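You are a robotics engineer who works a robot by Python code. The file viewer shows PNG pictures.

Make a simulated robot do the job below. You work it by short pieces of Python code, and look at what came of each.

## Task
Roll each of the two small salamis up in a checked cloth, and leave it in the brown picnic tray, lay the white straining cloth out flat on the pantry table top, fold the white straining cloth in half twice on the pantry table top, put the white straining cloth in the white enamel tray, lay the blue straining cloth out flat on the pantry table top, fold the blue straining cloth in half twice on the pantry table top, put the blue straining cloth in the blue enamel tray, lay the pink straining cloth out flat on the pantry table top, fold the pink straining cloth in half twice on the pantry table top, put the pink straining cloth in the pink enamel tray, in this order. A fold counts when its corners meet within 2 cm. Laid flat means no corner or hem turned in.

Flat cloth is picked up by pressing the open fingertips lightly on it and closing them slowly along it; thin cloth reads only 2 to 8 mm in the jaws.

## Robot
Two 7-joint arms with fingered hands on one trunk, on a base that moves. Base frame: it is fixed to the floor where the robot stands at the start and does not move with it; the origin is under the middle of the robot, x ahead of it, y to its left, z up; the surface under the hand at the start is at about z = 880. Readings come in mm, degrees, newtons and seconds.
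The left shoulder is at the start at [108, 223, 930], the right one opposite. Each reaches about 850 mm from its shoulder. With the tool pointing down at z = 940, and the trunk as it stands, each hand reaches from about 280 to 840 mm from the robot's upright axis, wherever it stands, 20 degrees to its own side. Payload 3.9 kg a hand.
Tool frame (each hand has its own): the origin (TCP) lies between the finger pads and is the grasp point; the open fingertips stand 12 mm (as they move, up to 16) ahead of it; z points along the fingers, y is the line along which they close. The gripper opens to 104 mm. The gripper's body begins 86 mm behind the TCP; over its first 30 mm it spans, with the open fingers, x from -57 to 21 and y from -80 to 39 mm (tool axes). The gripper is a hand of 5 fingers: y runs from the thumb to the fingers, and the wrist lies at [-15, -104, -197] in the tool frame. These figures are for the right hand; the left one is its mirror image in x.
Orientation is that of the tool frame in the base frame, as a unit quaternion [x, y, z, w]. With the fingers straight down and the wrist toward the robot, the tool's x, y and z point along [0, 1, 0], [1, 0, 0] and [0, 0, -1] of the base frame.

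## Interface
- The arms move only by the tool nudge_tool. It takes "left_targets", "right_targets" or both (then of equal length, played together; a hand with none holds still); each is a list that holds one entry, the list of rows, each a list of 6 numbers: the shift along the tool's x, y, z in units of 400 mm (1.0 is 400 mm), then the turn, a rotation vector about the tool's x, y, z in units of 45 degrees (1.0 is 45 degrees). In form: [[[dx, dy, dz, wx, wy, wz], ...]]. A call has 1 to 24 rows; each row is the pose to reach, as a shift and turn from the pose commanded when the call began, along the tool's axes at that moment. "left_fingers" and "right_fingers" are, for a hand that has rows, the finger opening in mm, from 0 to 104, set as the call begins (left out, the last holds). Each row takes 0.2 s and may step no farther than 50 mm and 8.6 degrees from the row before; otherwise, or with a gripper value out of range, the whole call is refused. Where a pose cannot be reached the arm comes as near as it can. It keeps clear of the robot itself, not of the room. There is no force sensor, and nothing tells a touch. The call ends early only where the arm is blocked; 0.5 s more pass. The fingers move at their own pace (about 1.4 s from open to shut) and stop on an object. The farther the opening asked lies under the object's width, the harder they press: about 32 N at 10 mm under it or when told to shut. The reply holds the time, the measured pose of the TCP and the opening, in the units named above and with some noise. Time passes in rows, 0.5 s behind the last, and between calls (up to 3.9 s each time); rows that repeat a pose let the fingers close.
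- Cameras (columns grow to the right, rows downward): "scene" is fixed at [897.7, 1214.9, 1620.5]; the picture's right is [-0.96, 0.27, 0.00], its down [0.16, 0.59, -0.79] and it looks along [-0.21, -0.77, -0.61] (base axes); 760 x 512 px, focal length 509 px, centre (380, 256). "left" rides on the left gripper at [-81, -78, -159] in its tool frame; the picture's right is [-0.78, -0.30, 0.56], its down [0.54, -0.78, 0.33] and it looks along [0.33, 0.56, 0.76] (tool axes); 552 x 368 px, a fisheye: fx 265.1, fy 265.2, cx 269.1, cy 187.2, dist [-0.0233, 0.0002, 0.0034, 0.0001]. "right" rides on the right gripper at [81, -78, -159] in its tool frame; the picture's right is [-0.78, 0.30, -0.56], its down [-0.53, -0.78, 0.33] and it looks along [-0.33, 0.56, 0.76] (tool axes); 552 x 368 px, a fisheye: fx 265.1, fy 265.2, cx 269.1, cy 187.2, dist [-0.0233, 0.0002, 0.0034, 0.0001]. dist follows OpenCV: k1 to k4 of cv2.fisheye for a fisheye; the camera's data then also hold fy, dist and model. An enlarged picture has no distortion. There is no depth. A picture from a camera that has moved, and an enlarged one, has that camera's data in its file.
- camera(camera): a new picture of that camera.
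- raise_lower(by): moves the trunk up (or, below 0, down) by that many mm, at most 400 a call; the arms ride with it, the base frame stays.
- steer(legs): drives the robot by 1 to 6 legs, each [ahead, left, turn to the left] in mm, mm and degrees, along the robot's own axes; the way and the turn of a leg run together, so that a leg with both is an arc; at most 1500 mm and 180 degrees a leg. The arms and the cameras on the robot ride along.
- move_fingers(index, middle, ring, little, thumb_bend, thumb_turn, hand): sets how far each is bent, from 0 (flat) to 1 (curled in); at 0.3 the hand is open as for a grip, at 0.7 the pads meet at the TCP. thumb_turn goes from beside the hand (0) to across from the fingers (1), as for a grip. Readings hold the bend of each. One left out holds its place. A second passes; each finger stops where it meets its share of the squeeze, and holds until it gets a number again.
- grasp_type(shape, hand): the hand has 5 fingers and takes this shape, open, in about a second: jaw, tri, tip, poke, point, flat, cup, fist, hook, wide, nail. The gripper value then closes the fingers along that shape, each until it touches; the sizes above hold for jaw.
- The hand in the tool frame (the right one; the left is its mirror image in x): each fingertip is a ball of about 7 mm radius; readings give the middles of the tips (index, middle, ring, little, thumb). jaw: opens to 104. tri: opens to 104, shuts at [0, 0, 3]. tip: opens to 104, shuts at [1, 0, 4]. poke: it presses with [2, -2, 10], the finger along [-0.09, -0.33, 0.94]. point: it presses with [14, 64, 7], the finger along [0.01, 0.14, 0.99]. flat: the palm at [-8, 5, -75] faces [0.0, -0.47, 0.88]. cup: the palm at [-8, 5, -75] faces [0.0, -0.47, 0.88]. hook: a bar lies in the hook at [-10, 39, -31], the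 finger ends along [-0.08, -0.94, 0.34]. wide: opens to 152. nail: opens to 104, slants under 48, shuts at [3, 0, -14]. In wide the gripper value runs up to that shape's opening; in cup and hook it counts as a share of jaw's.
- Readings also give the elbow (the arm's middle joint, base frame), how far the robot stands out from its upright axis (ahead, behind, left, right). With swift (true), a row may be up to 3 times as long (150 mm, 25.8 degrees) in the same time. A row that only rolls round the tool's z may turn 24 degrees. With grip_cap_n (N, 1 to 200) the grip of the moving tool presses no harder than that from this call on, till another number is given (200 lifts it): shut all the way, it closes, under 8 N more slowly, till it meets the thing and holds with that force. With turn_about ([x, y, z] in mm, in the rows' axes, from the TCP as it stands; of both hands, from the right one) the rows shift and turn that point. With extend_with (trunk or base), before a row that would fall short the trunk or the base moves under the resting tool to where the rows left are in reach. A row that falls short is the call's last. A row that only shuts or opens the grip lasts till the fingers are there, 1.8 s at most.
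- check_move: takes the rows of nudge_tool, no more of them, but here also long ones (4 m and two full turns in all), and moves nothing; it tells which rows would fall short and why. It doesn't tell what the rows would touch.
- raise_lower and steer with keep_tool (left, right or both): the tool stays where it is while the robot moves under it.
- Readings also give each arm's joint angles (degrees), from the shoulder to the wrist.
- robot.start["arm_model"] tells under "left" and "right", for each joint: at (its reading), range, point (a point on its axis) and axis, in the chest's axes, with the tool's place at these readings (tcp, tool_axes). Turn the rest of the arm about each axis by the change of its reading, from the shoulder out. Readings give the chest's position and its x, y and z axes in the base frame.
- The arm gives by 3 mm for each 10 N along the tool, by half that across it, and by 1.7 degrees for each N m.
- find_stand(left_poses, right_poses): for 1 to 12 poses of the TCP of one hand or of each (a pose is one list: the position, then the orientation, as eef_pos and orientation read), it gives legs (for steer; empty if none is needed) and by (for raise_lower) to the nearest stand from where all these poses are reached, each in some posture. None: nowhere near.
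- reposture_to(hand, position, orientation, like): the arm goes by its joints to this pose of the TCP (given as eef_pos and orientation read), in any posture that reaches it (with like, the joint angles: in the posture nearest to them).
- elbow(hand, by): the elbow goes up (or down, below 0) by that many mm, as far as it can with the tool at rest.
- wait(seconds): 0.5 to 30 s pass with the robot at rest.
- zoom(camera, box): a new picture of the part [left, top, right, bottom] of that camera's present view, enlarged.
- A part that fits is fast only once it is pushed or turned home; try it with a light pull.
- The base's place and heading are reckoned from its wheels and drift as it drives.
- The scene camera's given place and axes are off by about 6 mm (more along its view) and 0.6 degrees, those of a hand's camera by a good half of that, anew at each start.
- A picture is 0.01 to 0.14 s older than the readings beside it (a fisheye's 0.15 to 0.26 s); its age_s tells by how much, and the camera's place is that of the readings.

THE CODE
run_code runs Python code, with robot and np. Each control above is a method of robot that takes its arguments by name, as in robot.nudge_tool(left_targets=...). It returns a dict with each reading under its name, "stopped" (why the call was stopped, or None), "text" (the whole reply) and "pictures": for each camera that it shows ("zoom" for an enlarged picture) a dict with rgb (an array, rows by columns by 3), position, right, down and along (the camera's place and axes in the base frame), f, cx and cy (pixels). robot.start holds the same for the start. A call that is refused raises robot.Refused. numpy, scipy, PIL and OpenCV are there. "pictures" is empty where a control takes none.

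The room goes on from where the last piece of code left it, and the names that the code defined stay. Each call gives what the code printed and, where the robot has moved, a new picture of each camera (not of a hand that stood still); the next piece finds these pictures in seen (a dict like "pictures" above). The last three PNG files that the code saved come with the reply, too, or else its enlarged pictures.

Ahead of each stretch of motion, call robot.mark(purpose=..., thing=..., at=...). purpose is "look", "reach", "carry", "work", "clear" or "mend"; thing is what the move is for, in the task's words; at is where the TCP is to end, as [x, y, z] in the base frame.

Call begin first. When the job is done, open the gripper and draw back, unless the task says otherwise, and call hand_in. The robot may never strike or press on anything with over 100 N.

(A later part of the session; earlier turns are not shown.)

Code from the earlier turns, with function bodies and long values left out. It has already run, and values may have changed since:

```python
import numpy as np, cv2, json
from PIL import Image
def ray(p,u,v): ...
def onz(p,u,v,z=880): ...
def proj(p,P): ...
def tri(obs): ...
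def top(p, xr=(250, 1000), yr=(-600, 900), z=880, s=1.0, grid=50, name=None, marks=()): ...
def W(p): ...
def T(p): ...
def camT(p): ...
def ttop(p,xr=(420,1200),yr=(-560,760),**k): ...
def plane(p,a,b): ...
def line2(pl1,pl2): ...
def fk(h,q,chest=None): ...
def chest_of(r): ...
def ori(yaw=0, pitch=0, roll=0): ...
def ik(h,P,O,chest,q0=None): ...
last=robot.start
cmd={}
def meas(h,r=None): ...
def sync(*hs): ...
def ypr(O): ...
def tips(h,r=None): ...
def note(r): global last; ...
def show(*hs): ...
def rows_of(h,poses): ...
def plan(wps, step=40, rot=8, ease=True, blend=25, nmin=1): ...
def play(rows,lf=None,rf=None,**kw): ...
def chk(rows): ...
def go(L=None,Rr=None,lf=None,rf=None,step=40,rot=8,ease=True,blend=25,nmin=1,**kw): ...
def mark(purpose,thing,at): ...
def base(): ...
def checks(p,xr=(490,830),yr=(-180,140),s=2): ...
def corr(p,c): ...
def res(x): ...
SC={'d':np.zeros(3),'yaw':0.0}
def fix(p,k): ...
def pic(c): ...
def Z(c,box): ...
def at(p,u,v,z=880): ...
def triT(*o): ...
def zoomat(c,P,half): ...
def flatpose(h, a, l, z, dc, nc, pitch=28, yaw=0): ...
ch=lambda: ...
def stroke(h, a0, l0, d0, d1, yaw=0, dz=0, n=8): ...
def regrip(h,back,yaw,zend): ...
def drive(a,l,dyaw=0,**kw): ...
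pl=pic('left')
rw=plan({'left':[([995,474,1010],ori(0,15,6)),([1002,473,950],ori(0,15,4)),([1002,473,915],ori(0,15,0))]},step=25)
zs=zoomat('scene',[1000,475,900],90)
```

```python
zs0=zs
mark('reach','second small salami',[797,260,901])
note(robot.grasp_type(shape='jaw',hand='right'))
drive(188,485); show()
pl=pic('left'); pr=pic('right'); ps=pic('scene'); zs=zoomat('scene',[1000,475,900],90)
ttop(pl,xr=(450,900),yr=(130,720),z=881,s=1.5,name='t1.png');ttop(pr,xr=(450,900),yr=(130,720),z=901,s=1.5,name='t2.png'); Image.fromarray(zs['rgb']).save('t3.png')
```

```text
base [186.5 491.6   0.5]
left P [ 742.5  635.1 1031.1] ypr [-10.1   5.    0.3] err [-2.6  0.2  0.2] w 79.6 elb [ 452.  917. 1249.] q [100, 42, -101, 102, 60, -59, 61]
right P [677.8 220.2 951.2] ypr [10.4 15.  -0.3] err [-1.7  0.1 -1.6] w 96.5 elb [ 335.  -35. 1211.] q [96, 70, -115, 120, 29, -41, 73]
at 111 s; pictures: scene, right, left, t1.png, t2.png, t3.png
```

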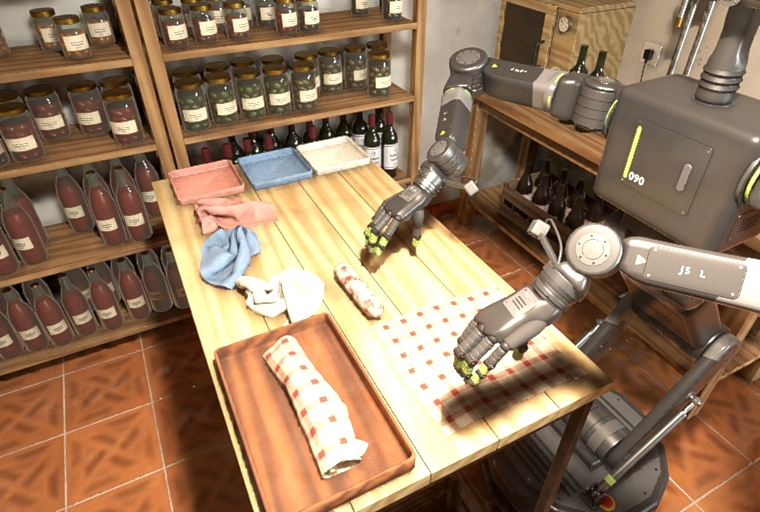

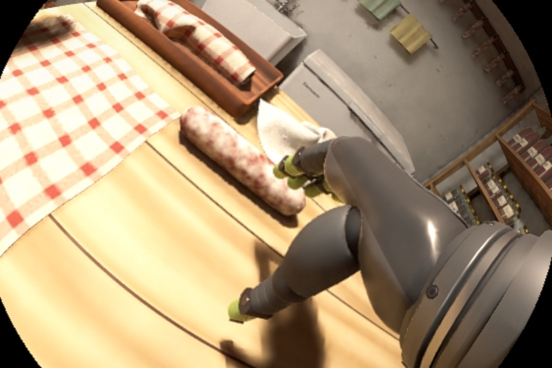

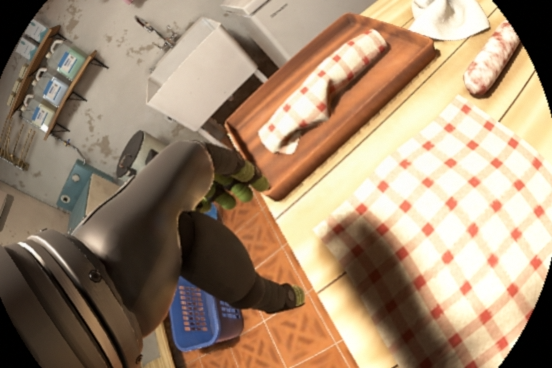

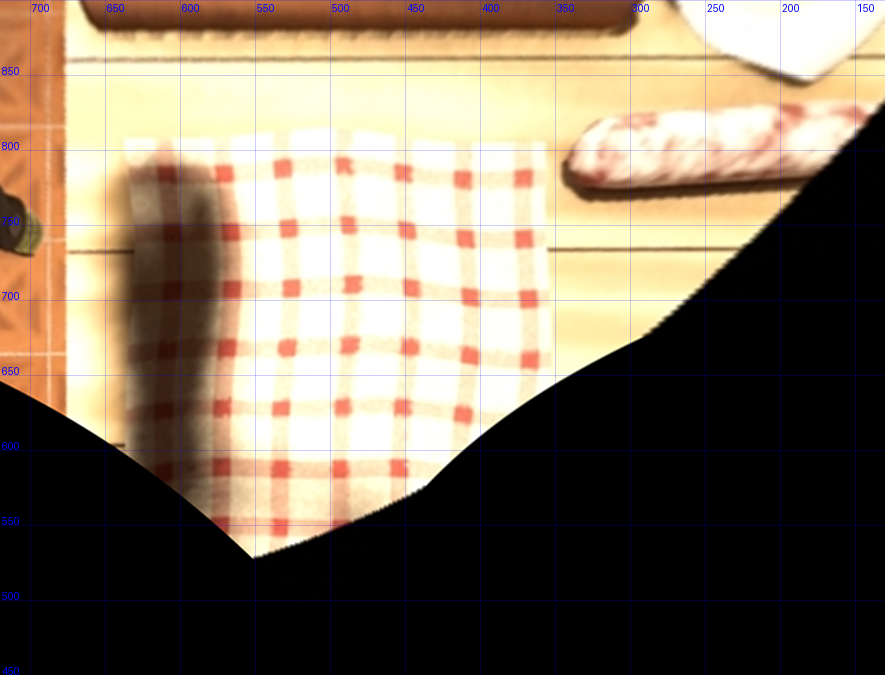

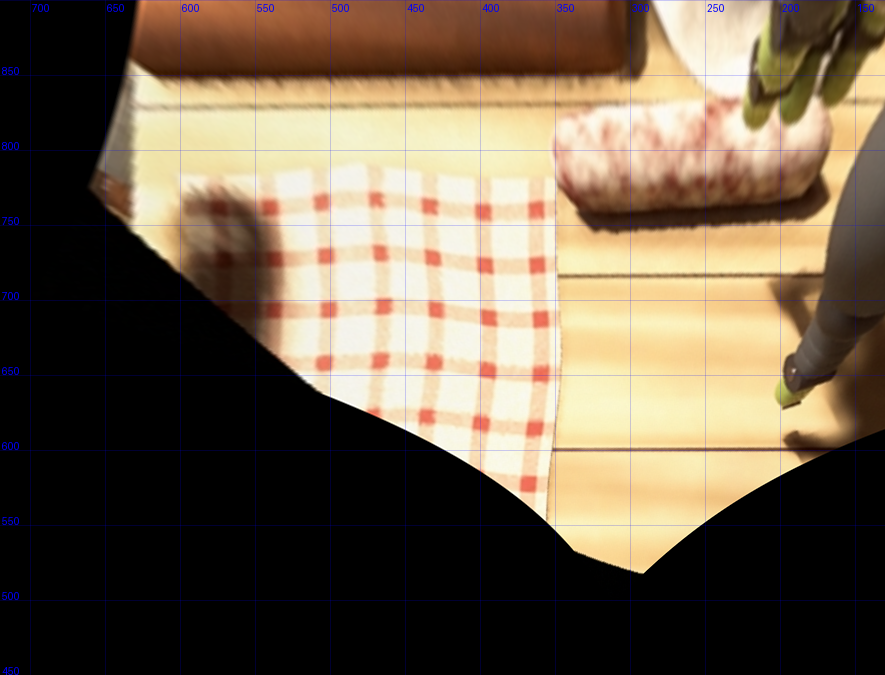

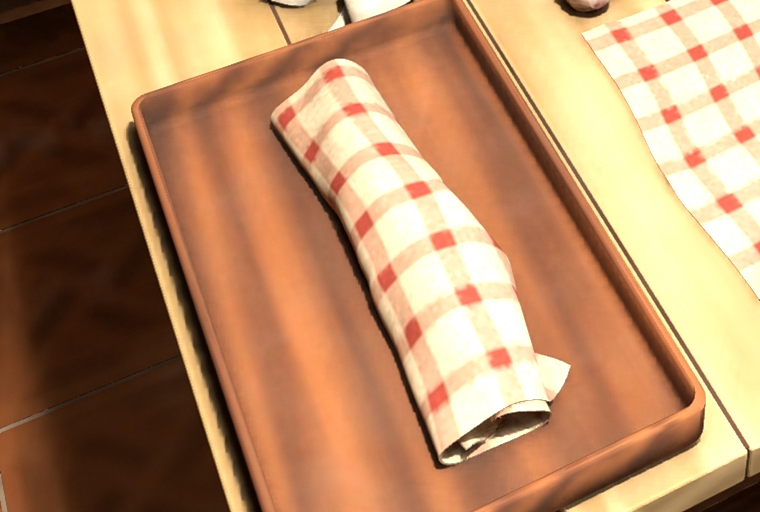

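```python
def match_scene(p,ps,xr,yr):
    A=np.array([c[0] for c in checks(p,xr,yr)]);B=np.array([c[0] for c in checks(ps,xr,yr)]); D=[]
    for a in A:
        dd=np.linalg.norm(B-a,axis=1)
        if dd.min()<16: D.append(a-B[dd.argmin()])
    return np.median(D,0),len(D)
print(match_scene(pl,ps,(500,830),(340,660)),match_scene(pr,ps,(500,830),(340,660)))
print([at(ps,*uv).round() for uv in [(497,287),(588,373),(448,435),(373,329)]])
mark('reach','second small salami',[797,261,900])
go(Rr=[([790,258,965],ori(3,2)),([797,261,935],ori(3,0)),([797,261,900.5],ori(3,0))],rf=70,step=30,blend=12); show('right')
go(Rr=[cmd['right']],rf=20,grip_cap_n=18); show('right'); print(last['right_fingertips'])
```

```text
(array([-0.45746163, 10.22227494,  0.        ]), 34) (array([ 1.17577691, 10.14525924,  0.        ]), 29)
[array([504., 361., 880.]), array([503., 631., 880.]), array([803., 624., 880.]), array([806., 353., 880.])]
right P [795.5 263.  898.6] ypr [ 3.7 -0.1  0.1] err [-1.5  2.  -1.9] w 68.4 elb [ 468.   69. 1215.] q [94, 40, -116, 82, 62, -41, 59]
right P [796.  261.3 896.5] ypr [ 3.7 -0.1  0.1] err [-1.   0.3 -4. ] w 34.8 elb [ 468.   69. 1215.] q [94, 40, -116, 82, 61, -41, 59]
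[[5.2, 25.3, 4.0], [-11.2, 24.5, 4.2], [-26.8, 23.6, -0.6], [-43.4, 24.4, -12.2], [0.6, -26.2, 2.9]]
at 115 s; pictures: scene, right
```

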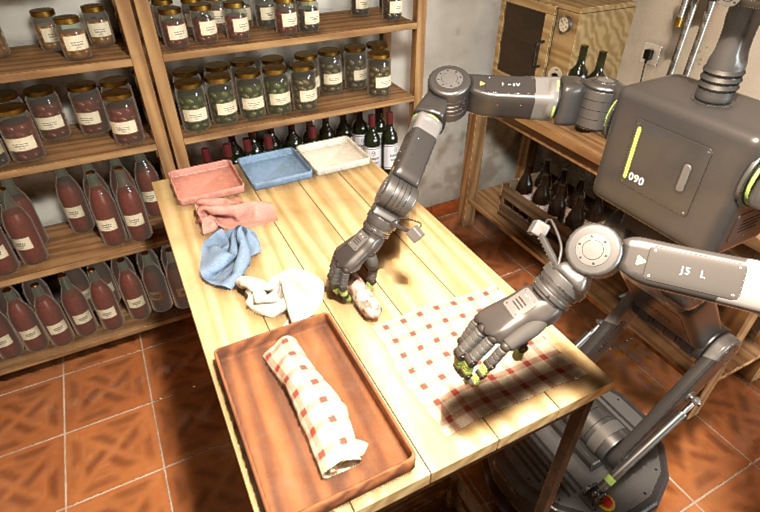

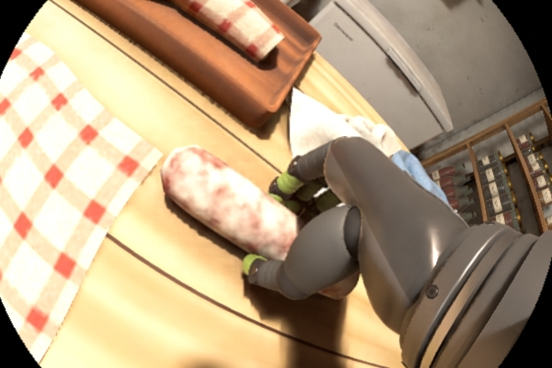

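```python
SC['d']=np.array([0.4,10.2,0])
mark('carry','second small salami',[636,498,900])
go(Rr=[([790,268,945],ori(3,0)),([640,490,945],ori(0)),([637,498,920],ori(0)),([637,498,901],ori(0))],L=[([735,640,1030],ori(-10,5)),([620,690,1005],ori(-15,2)),([610,695,1000],ori(-15,2)),([605,697,997],ori(-15,2))],lf=52,step=35); show()
pl=pic('left'); pr=pic('right'); ps=pic('scene')
ttop(pl,xr=(450,850),yr=(300,720),z=881,s=1.8,name='t1.png');ttop(ps,xr=(450,850),yr=(300,720),z=881,s=1.8,name='t2.png')
```

```text
left P [603.9 695.9 996. ] ypr [-15.1   2.1   0.1] err [-1.1 -1.1 -1. ] w 52.1 elb [ 354. 1002. 1230.] q [100, 64, -104, 130, 55, -60, 61]
right P [634.  497.5 898. ] ypr [ 0.8 -0.1  0.2] err [-3.  -0.5 -3. ] w 33.9 elb [ 526.  197. 1212.] q [92, 16, -112, 107, 46, -74, 105]
at 118 s; pictures: scene, right, left, t1.png, t2.png
```

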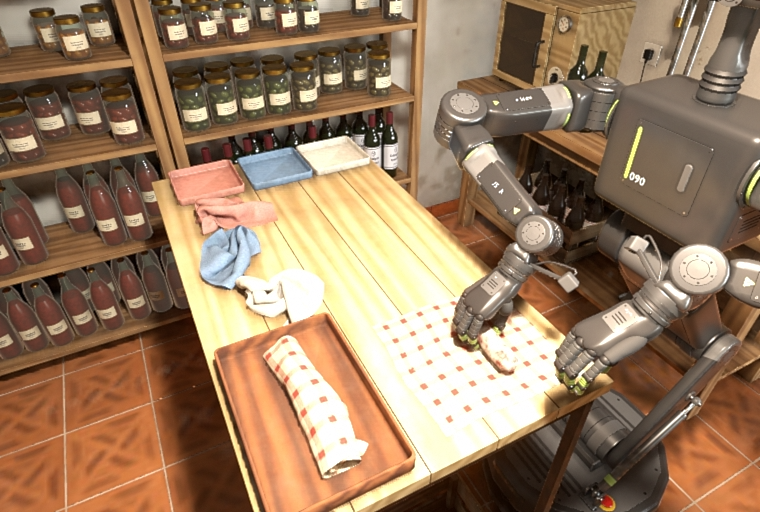

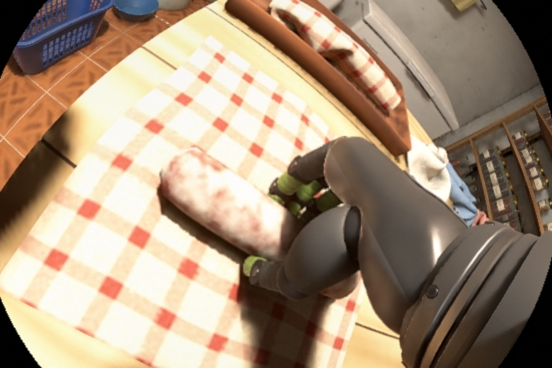

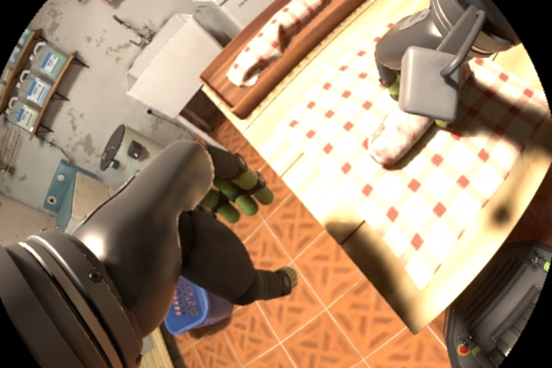

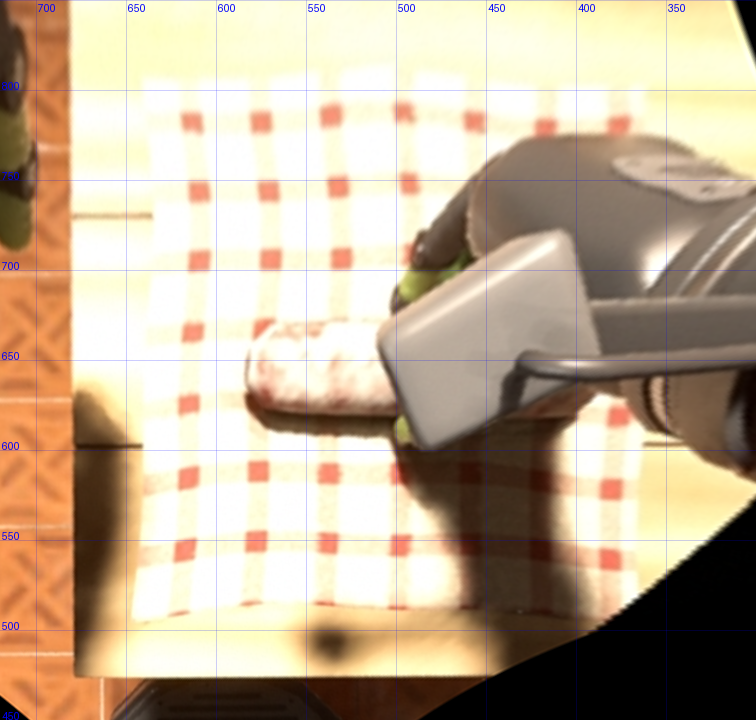

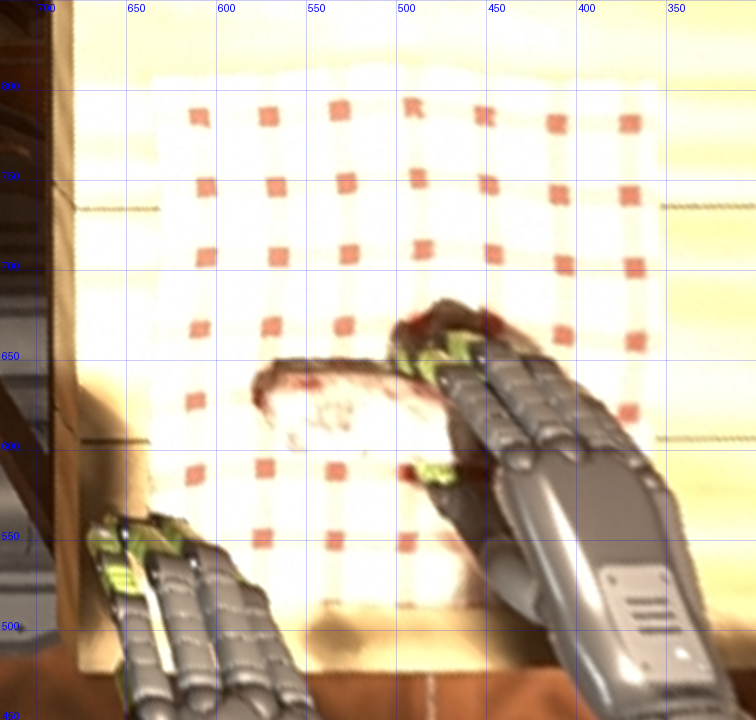

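```python
mark('clear','second small salami',[636,498,960])
go(Rr=[cmd['right']],rf=54); show('right')
mark('reach','near hem of the second checked cloth',[546,393,925])
go(L=[([590,680,985],ori(-15,2)),([550,620,950],ori(-15,1.5)),([546,612,920],ori(-15,1.5))],Rr=[([637,498,965],ori(0)),([555,400,965],ori(15,1.5)),([546,393,922],ori(15,1.5))],step=35); show()
pl=pic('left'); pr=pic('right')
ttop(pl,xr=(450,850),yr=(300,720),z=881,s=1.8,name='t1.png',marks=tips('left'));ttop(pr,xr=(450,850),yr=(300,720),z=881,s=1.8,name='t2.png',marks=tips('right'))
```

```text
right P [633.7 497.3 898.1] ypr [ 0.8 -0.1  0.2] err [-3.3 -0.7 -2.9] w 53.6 elb [ 526.  197. 1212.] q [92, 16, -112, 107, 46, -74, 105]
left P [544.7 610.4 918.7] ypr [-15.1   1.4   0.1] err [-1.3 -1.6 -1.3] w 52.1 elb [ 429.  947. 1186.] q [86, 49, -108, 137, 32, -72, 86]
right P [544.  392.  920.6] ypr [15.3  1.4  0.1] err [-2.  -1.  -1.4] w 54.1 elb [ 464.   67. 1224.] q [96, 41, -118, 137, 32, -70, 97]
at 123 s; pictures: scene, right, left, t1.png, t2.png
```

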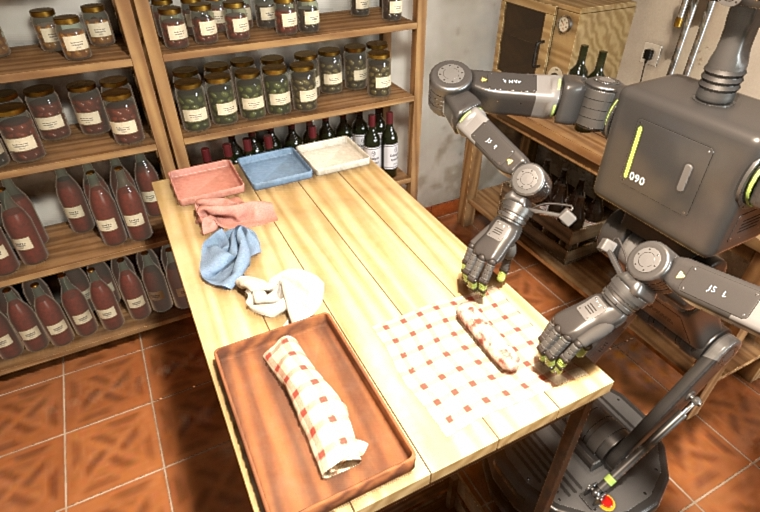

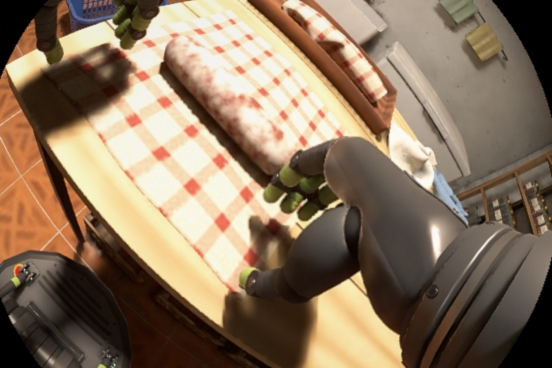

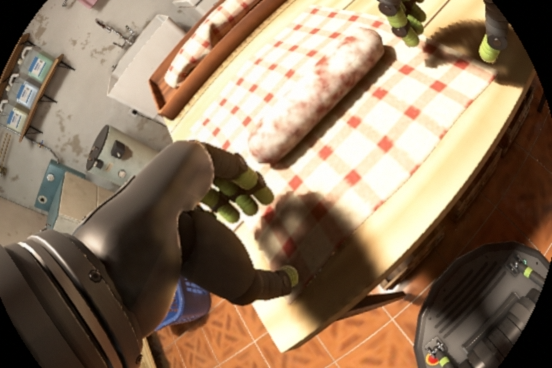

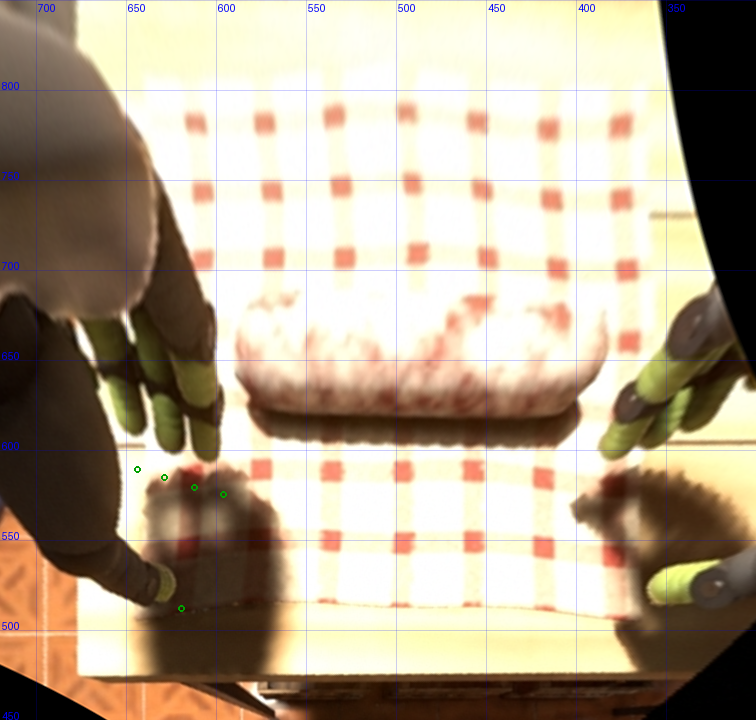

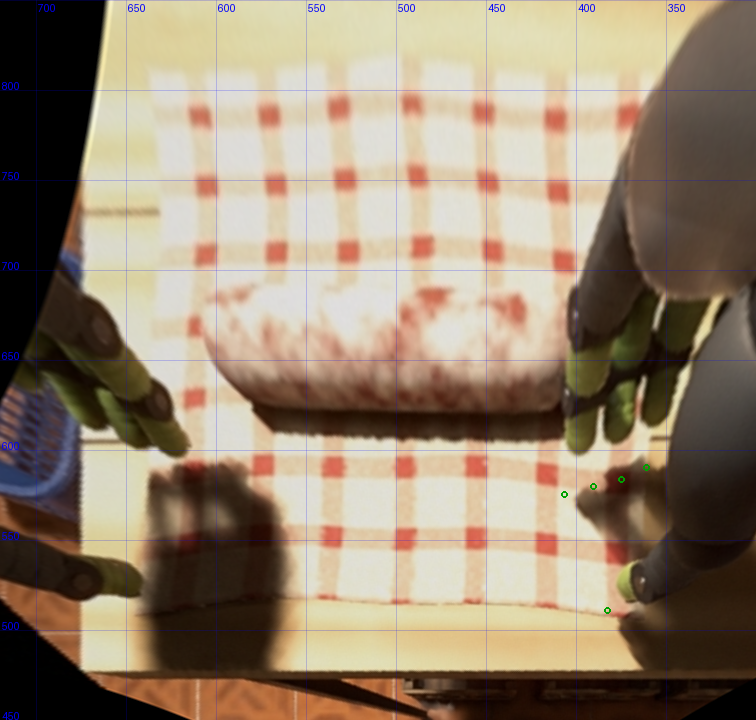

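```python
mark('work','near hem of the second checked cloth',[550,393,915])
go(L=[([550,612,890.3],ori(-15,1.5))],Rr=[([550,394,890.3],ori(15,1.5))],step=14); show(); print(tips('left')[:,2].round(1),tips('right')[:,2].round(1))
go(L=[([551,612,890.3],ori(-15,1.5))],Rr=[([551,394,890.3],ori(15,1.5))],lf=0,rf=0,nmin=6,grip_cap_n=5); print(last['left_fingertips'],last['right_fingertips'])
go(L=[([555,611,918],ori(-15,1.5))],Rr=[([555,395,918],ori(15,1.5))],step=12); show()
z1=zoomat('right',meas('right')[0],70); z2=zoomat('left',meas('left')[0],70); z3=zoomat('scene',[570,500,890],70)
```

```text
left P [548.6 610.4 892.4] ypr [-15.2   1.3   0.2] err [-1.4 -1.6  2.1] w 52.3 elb [ 429.  943. 1174.] q [83, 48, -110, 134, 27, -69, 87]
right P [547.5 394.3 893. ] ypr [15.3  1.1  0.2] err [-2.5  0.3  2.7] w 54.6 elb [ 468.   71. 1207.] q [92, 40, -120, 134, 28, -68, 98]
[889.7 888.9 893.4 905.4 889. ] [889.3 889.5 894.5 905.8 889.5]
[[-6.2, 0.2, 3.2], [11.0, 0.7, 4.6], [27.5, 1.2, 0.8], [43.6, 1.9, -11.7], [1.4, -13.6, 4.4]] [[6.2, 0.9, 2.8], [-11.3, 1.0, 3.8], [-26.9, 0.8, 0.9], [-43.1, 5.6, -12.1], [-0.1, -37.1, 2.8]]
left P [552.8 610.9 917.8] ypr [-15.1   1.3   0.2] err [-2.2 -0.1 -0.2] w 0.0 elb [ 426.  944. 1185.] q [86, 48, -108, 135, 32, -71, 86]
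right P [552.1 394.  915.5] ypr [15.3  1.4  0.1] err [-2.9 -1.  -2.5] w 1.2 elb [ 463.   68. 1219.] q [95, 41, -118, 135, 32, -69, 96]
at 128 s; pictures: scene, right, left, 205_zoom.png, 207_zoom.png, 209_zoom.png
```

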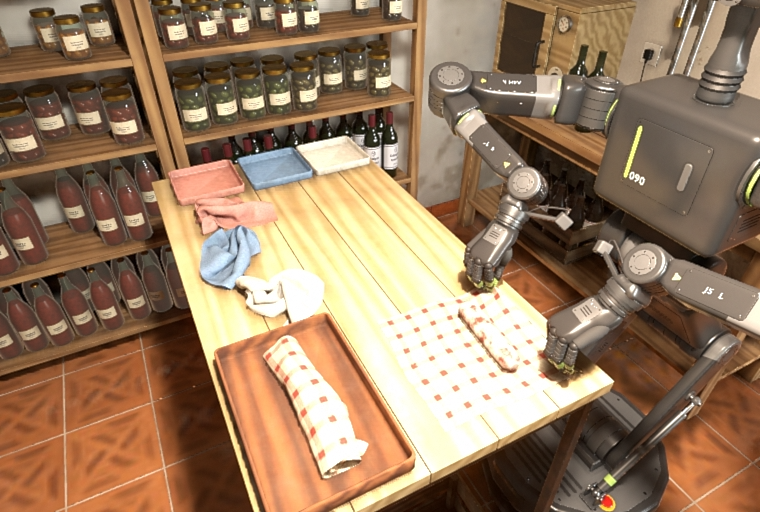

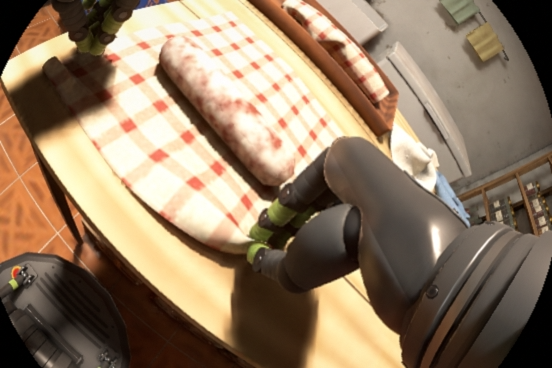

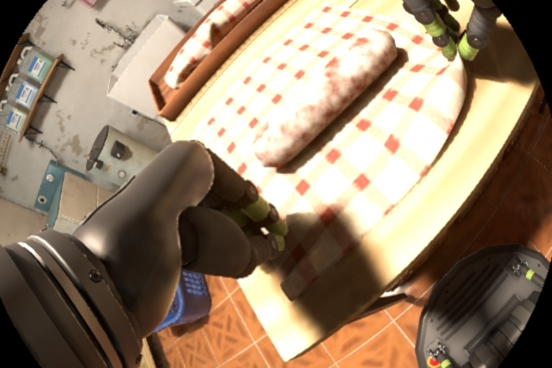

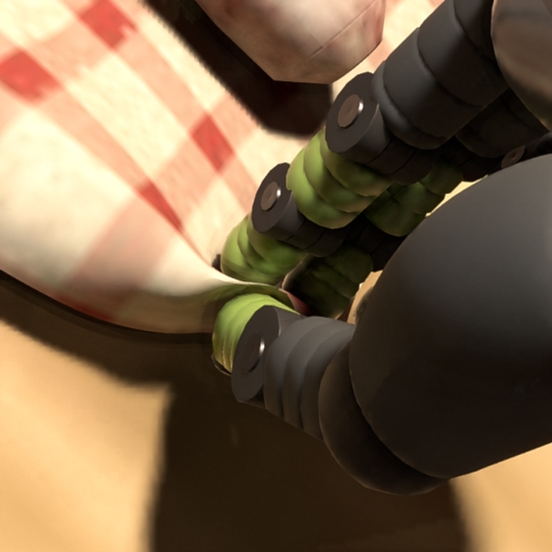

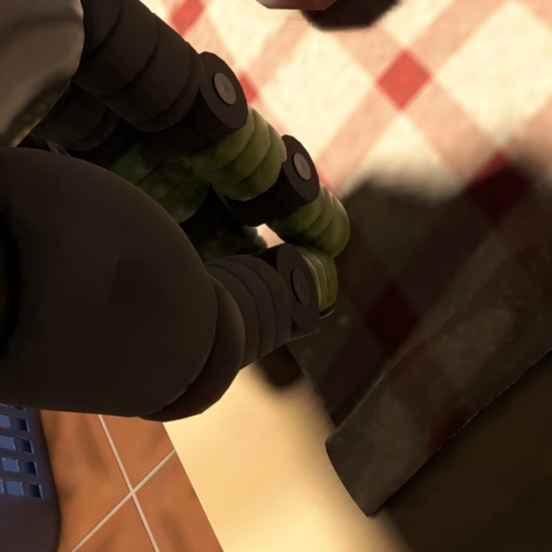

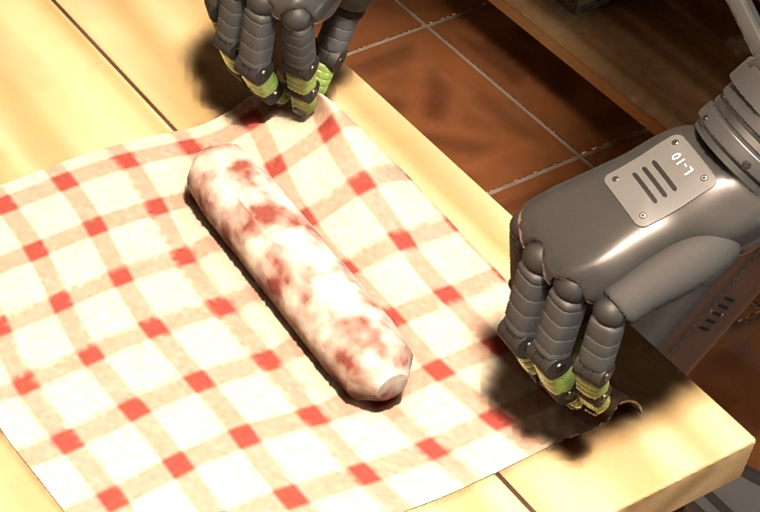

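```python
pl=pic('left'); pr=pic('right'); zr=zoomat('right',[520,620,890],35)
ttop(pl,xr=(450,850),yr=(300,720),z=881,s=1.8,name='t1.png',marks=tips('left'));Image.fromarray(zr['rgb']).save('t2.png')
print(at(z2,368,517,881).round(),at(z2,548,350,881).round(),triT((z2,326,443),(z3,628,401)),at(z2,340,425,881).round(), at(z3,641,412,881).round())
print(at(pl,268,147,901).round(),at(pl,385,47,901).round())
```

```text
[514. 640. 881.] [514. 587. 881.] (array([526.6, 635.7, 892.9]), [1.5, 1.5]) [533. 635. 881.] [515. 639. 881.]
[633. 568. 901.] [612. 418. 901.]
at 128 s; pictures: t1.png, t2.png
```

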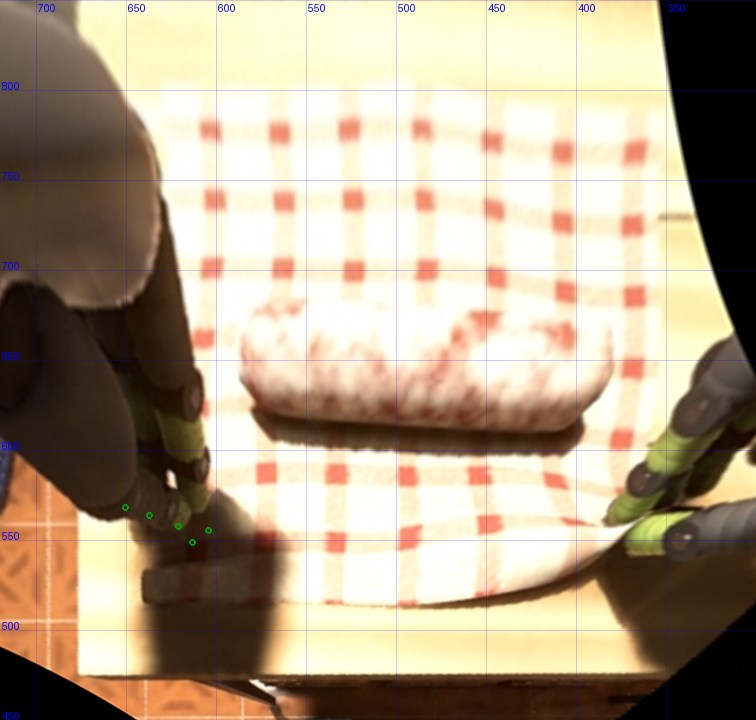

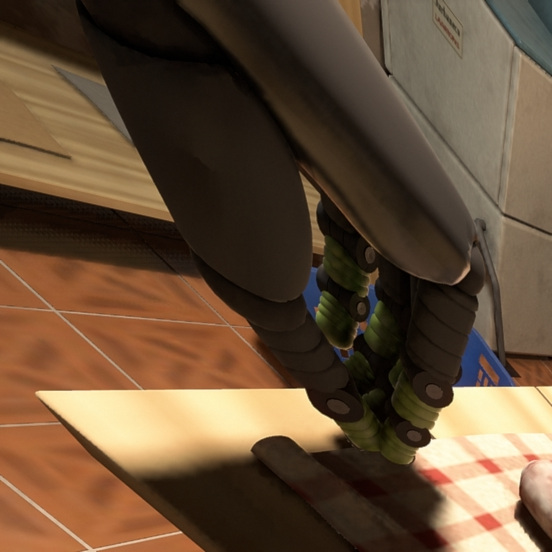

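```python
mark('mend','near hem of the second checked cloth',[533,612,891])
go(L=[([534,613,914],ori(-10,1.5))],lf=38)
go(L=[([533,613,891.5],ori(-10,1.5))],step=12); show('left')
go(L=[cmd['left']],lf=0,nmin=4,grip_cap_n=8); print(last['left_fingertips'],last['left_gripper_width'])
go(L=[([550,611,918],ori(-15,1.5))],step=12); show('left')
z2=zoomat('left',meas('left')[0],70); z3=zoomat('scene',[570,500,890],70)
```

```text
left P [531.5 611.5 891.9] ypr [-10.    1.3   0.1] err [-1.5 -1.5  0.4] w 38.1 elb [ 432.  936. 1164.] q [81, 46, -110, 137, 25, -77, 94]
[[-6.1, 1.8, 3.3], [11.6, 0.4, 4.7], [28.2, -0.1, 0.6], [43.4, 2.8, -12.0], [-0.6, -6.9, 4.8]] 0.0
left P [548.1 609.4 917.2] ypr [-15.2   1.4   0.3] err [-1.9 -1.6 -0.8] w 0.0 elb [ 429.  949. 1184.] q [86, 48, -108, 136, 32, -71, 86]
at 133 s; pictures: scene, left, 220_zoom.png, 222_zoom.png
```

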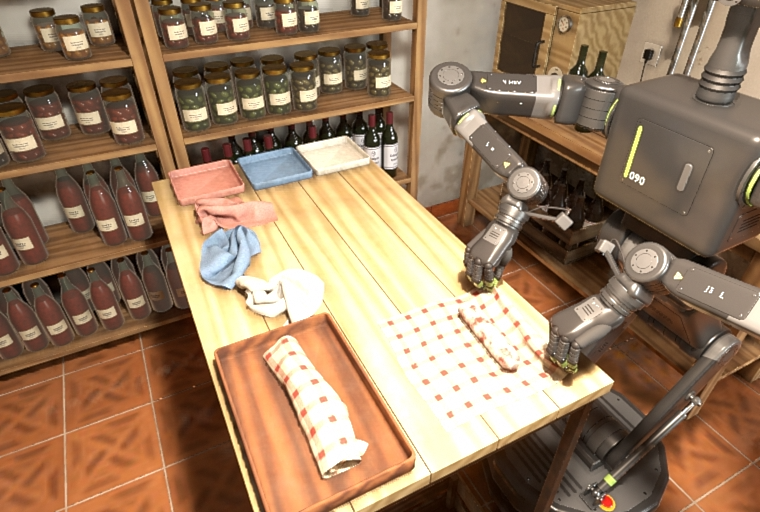

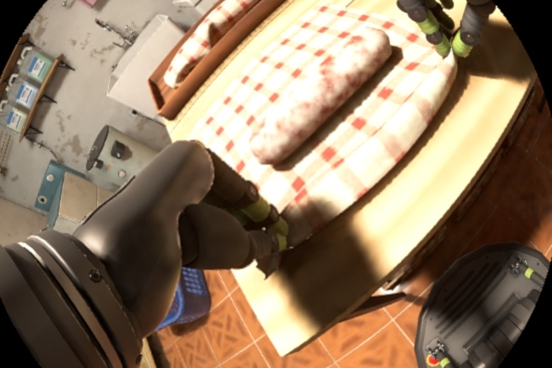

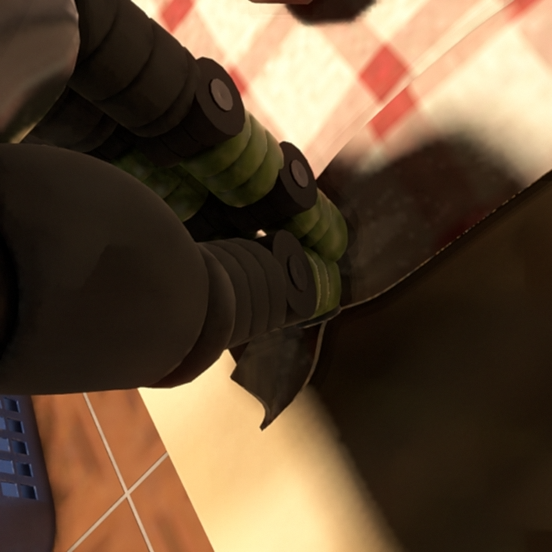

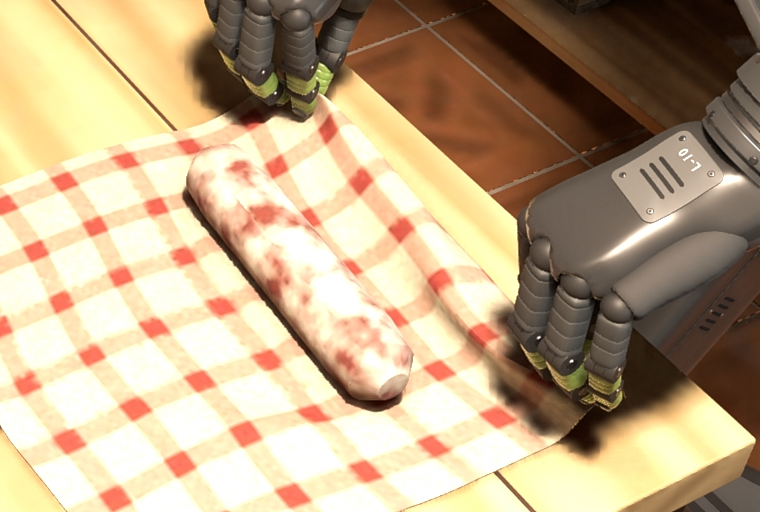

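```python
mark('work','checked cloth over the second salami',[657,395,920])
arc=[(-62,945,0),(-30,968,-5),(2,970,-10),(24,953,-16),(33,930,-20),(41,920,-22)]
go(L=[([640+a,610,z],ori(-15,p_)) for a,z,p_ in arc],Rr=[([618+a,395,z+1],ori(15,p_)) for a,z,p_ in arc],step=20,blend=8,grip_cap_n=10); show()
z0=zoomat('scene',[650,500,900],70)
mark('clear','checked cloth over the second salami',[640,385,1000])
go(L=[([685,614,927],ori(-15,-22)),([700,640,975],ori(-15,-15)),([690,705,1010],ori(-15,0))],Rr=[([663,391,928],ori(15,-22)),([677,378,975],ori(15,-15)),([635,385,1000],ori(12,3))],lf=26,rf=26,step=22,blend=8); show()
pr=pic('right');pl=pic('left');z3=zoomat('scene',[660,500,900],70)
ttop(pr,xr=(560,860),yr=(300,700),z=902,s=2,name='t1.png');Image.fromarray(z0['rgb']).save('t2.png');Image.fromarray(z3['rgb']).save('t3.png')
```

```text
left P [680.5 608.3 920. ] ypr [-15.3 -21.7   0.1] err [-0.5 -1.7  0. ] w 0.0 elb [ 487.  868. 1214.] q [92, 31, -104, 91, 80, -66, 47]
right P [655.6 394.1 918.9] ypr [ 15.4 -21.9   0.2] err [-3.4 -0.9 -2.1] w 0.2 elb [ 498.  126. 1250.] q [100, 29, -115, 96, 83, -60, 55]
left P [ 688.   703.7 1011.5] ypr [-15.1  -0.    0.5] err [-2.  -1.3  1.5] w 26.1 elb [ 393.  977. 1237.] q [99, 56, -101, 111, 66, -57, 48]
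right P [632.4 385.8 998.2] ypr [12.6  2.9  0.4] err [-2.6  0.8 -1.8] w 26.1 elb [ 453.   61. 1282.] q [108, 42, -114, 124, 52, -62, 84]
at 139 s; pictures: scene, right, left, t1.png, t2.png, t3.png
```

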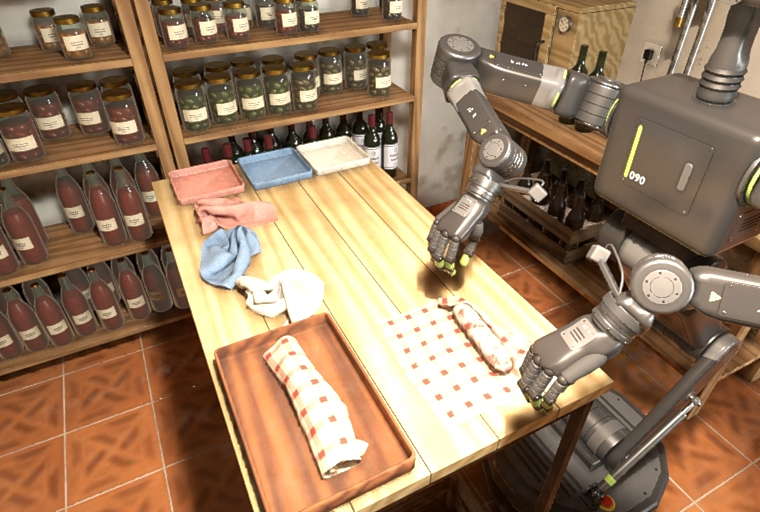

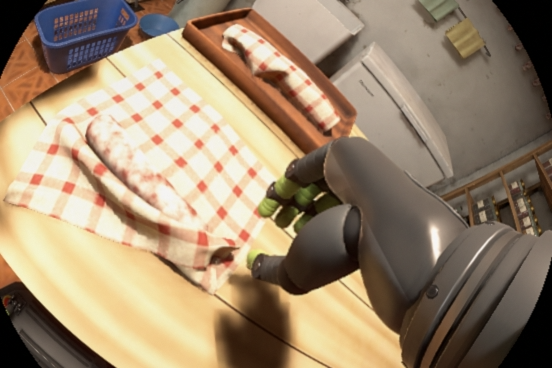

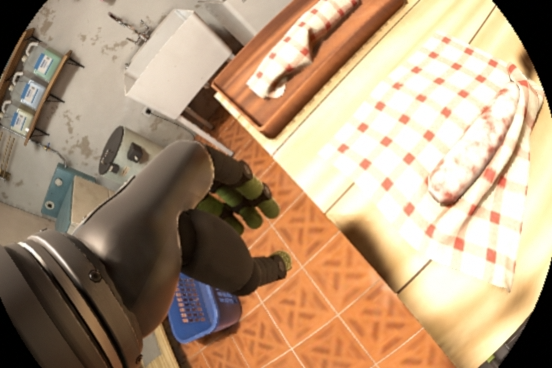

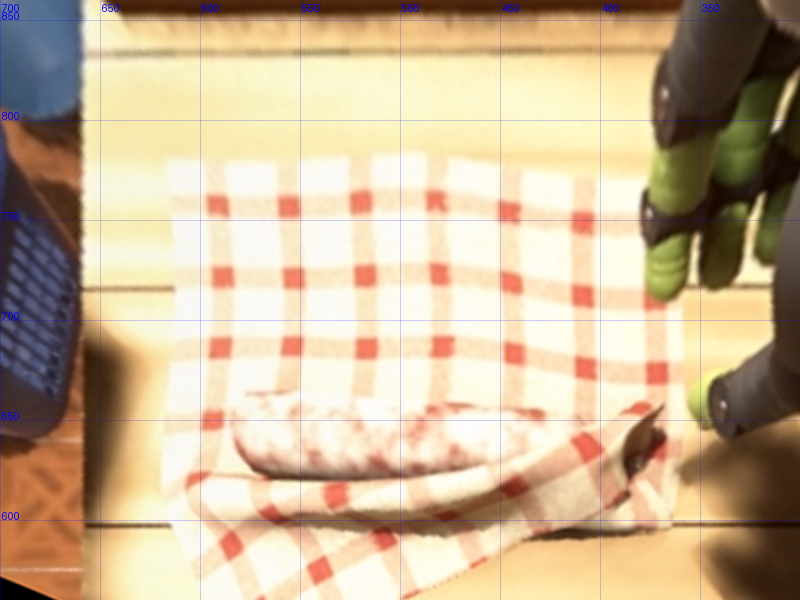

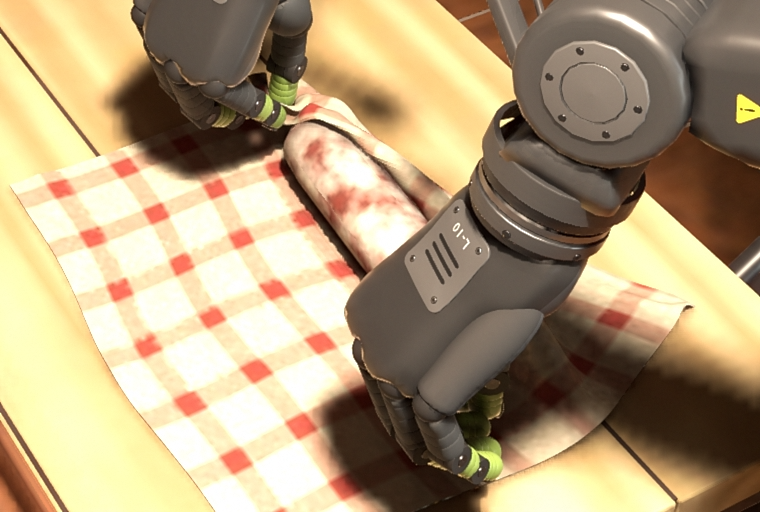

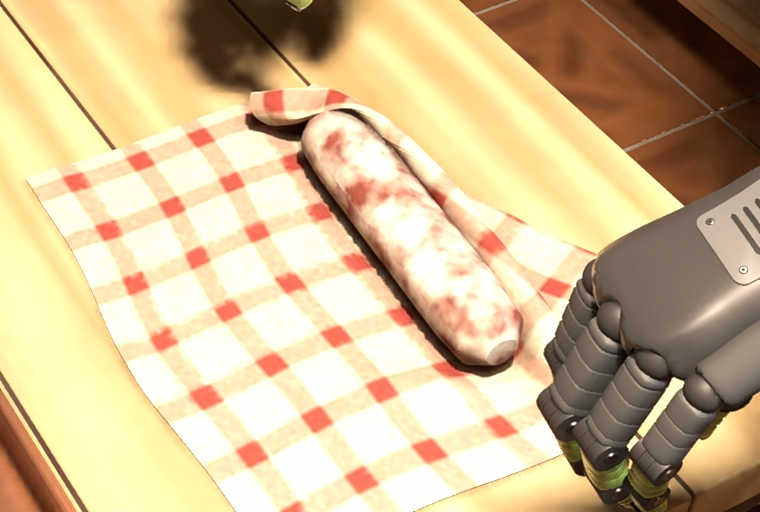

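```python
za=zoomat('right',[620,420,900],65); zb=zoomat('right',[570,570,890],65); 
ttop(pr,xr=(470,720),yr=(330,680),z=885,s=2.5,name='t1.png'); Image.fromarray(za['rgb']).save('t2.png'); Image.fromarray(zb['rgb']).save('t3.png')
```

```text
at 139 s; pictures: t1.png, t2.png, t3.png
```

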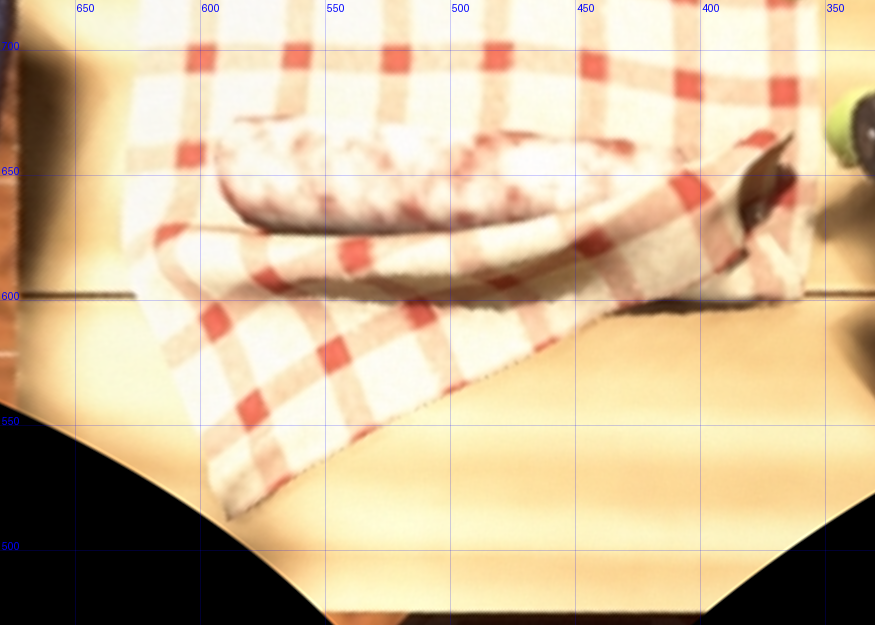

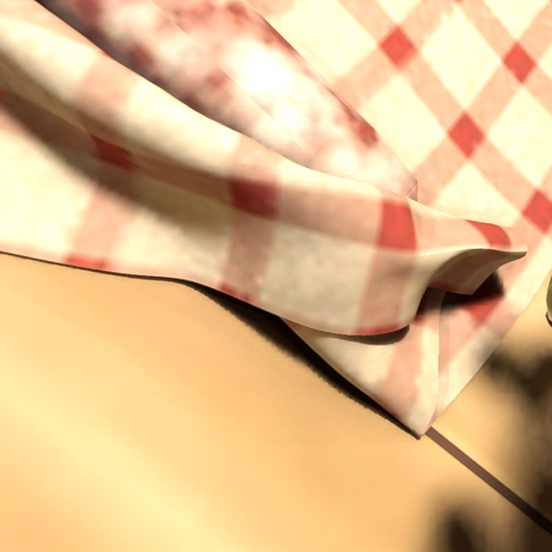

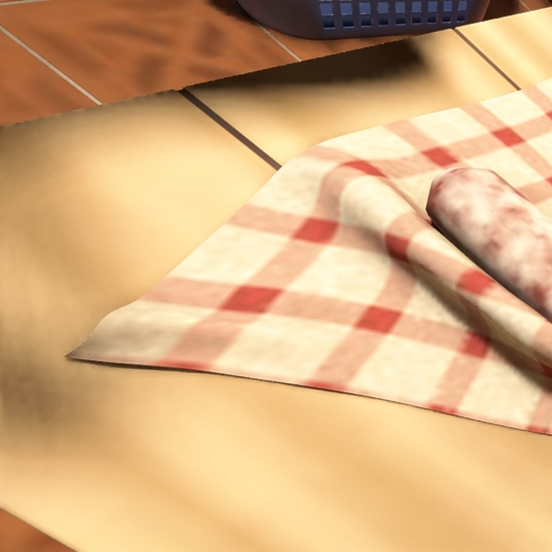

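```python
zs=zoomat('scene',[630,400,900],28); zl=zoomat('left',[630,400,900],40)
```

```text
at 139 s; pictures: 238_zoom.png, 240_zoom.png
```

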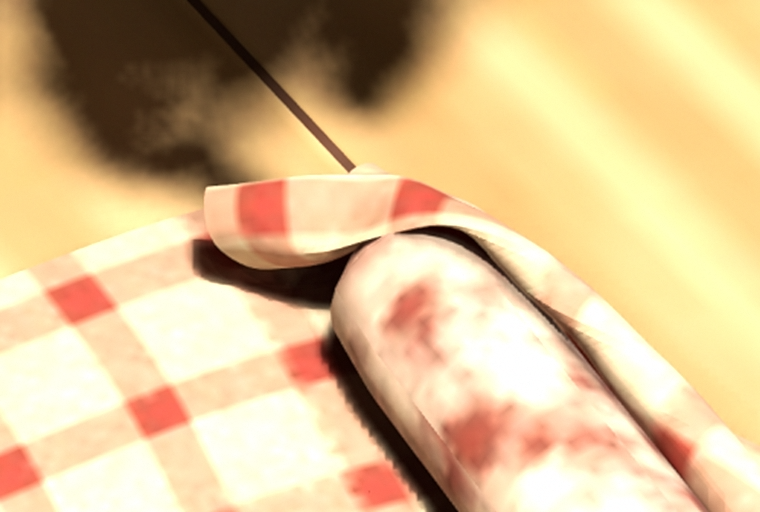

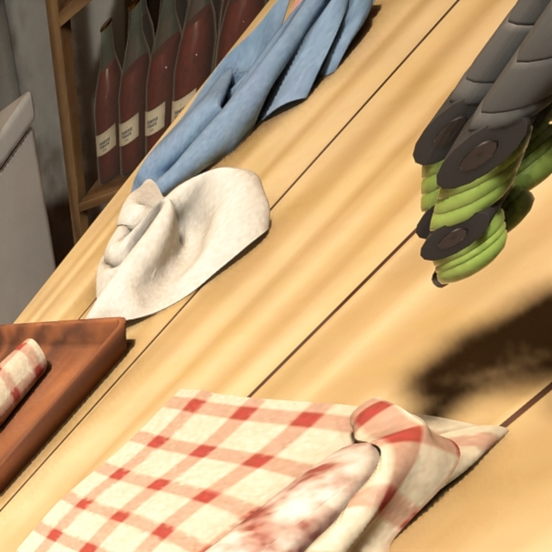

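```python
print('tip',triT((za,527,255),(zs,206,188)))
print('check A',triT((za,490,232),(zs,262,205),(zl,370,411)))
print('check B',triT((za,397,222),(zs,420,197),(zl,404,436)))
print('check C',triT((za,252,195),(zs,560,325)),triT((za,252,195),(zl,385,498)))
print('hem check',triT((za,372,331),(zl,445,470)))
print(at(pr,99,130,901).round(), at(zs,385,275,901).round())
```

```text
tip (array([656.1, 367.3, 905.1]), [0.1, 0.1])
check A (array([651.6, 383. , 910.4]), [0.6, 0.3, 0.7])
check B (array([627.8, 409.4, 924.4]), [0.4, 0.6, 0.5])
check C (array([613.6, 443.3, 909. ]), [0.6, 0.6]) (array([610.6, 442.8, 920. ]), [0.5, 0.5])
hem check (array([608.6, 391.9, 890.2]), [3.9, 3.9])
[642. 569. 901.] [633. 406. 901.]
at 139 s; pictures: none, as the robot has not moved
```

```python
mark('mend','near hem of the second checked cloth',[571,555,891])
Op=ori(15,1.5)
go(L=[([590,575,975],ori(10,1.5)),([571,555,935],Op),([571,555,915],Op)],lf=44,step=35); 
go(L=[([571,555,890],Op)],step=12); show('left'); print(tips('left').round(1))
za=zoomat('right',[570,555,890],32)
go(L=[cmd['left']],lf=18,grip_cap_n=12); show('left'); print(tips('left').round(1))
zb=zoomat('right',[570,555,890],32)
```

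```text
left P [569.6 554.9 893.2] ypr [15.   1.5  0.2] err [-1.4 -0.1  3.2] w 43.4 elb [ 503.  831. 1165.] q [84, 24, -109, 123, 39, -95, 120]
[[598.8 556.8 889.7]
 [594.9 573.  890.5]
 [591.5 590.  892.9]
 [589.7 603.7 906.4]
 [540.4 548.3 889.5]]
left P [569.4 553.4 892.3] ypr [15.   1.2  0.2] err [-1.6 -1.6  2.3] w 28.2 elb [ 501.  829. 1167.] q [84, 24, -108, 123, 39, -95, 120]
[[588.4 552.5 889.7]
 [584.9 569.1 889.7]
 [579.6 584.7 891.3]
 [576.  599.7 905.1]
 [551.1 549.7 890.5]]
at 144 s; pictures: scene, left, 244_zoom.png, 247_zoom.png
```

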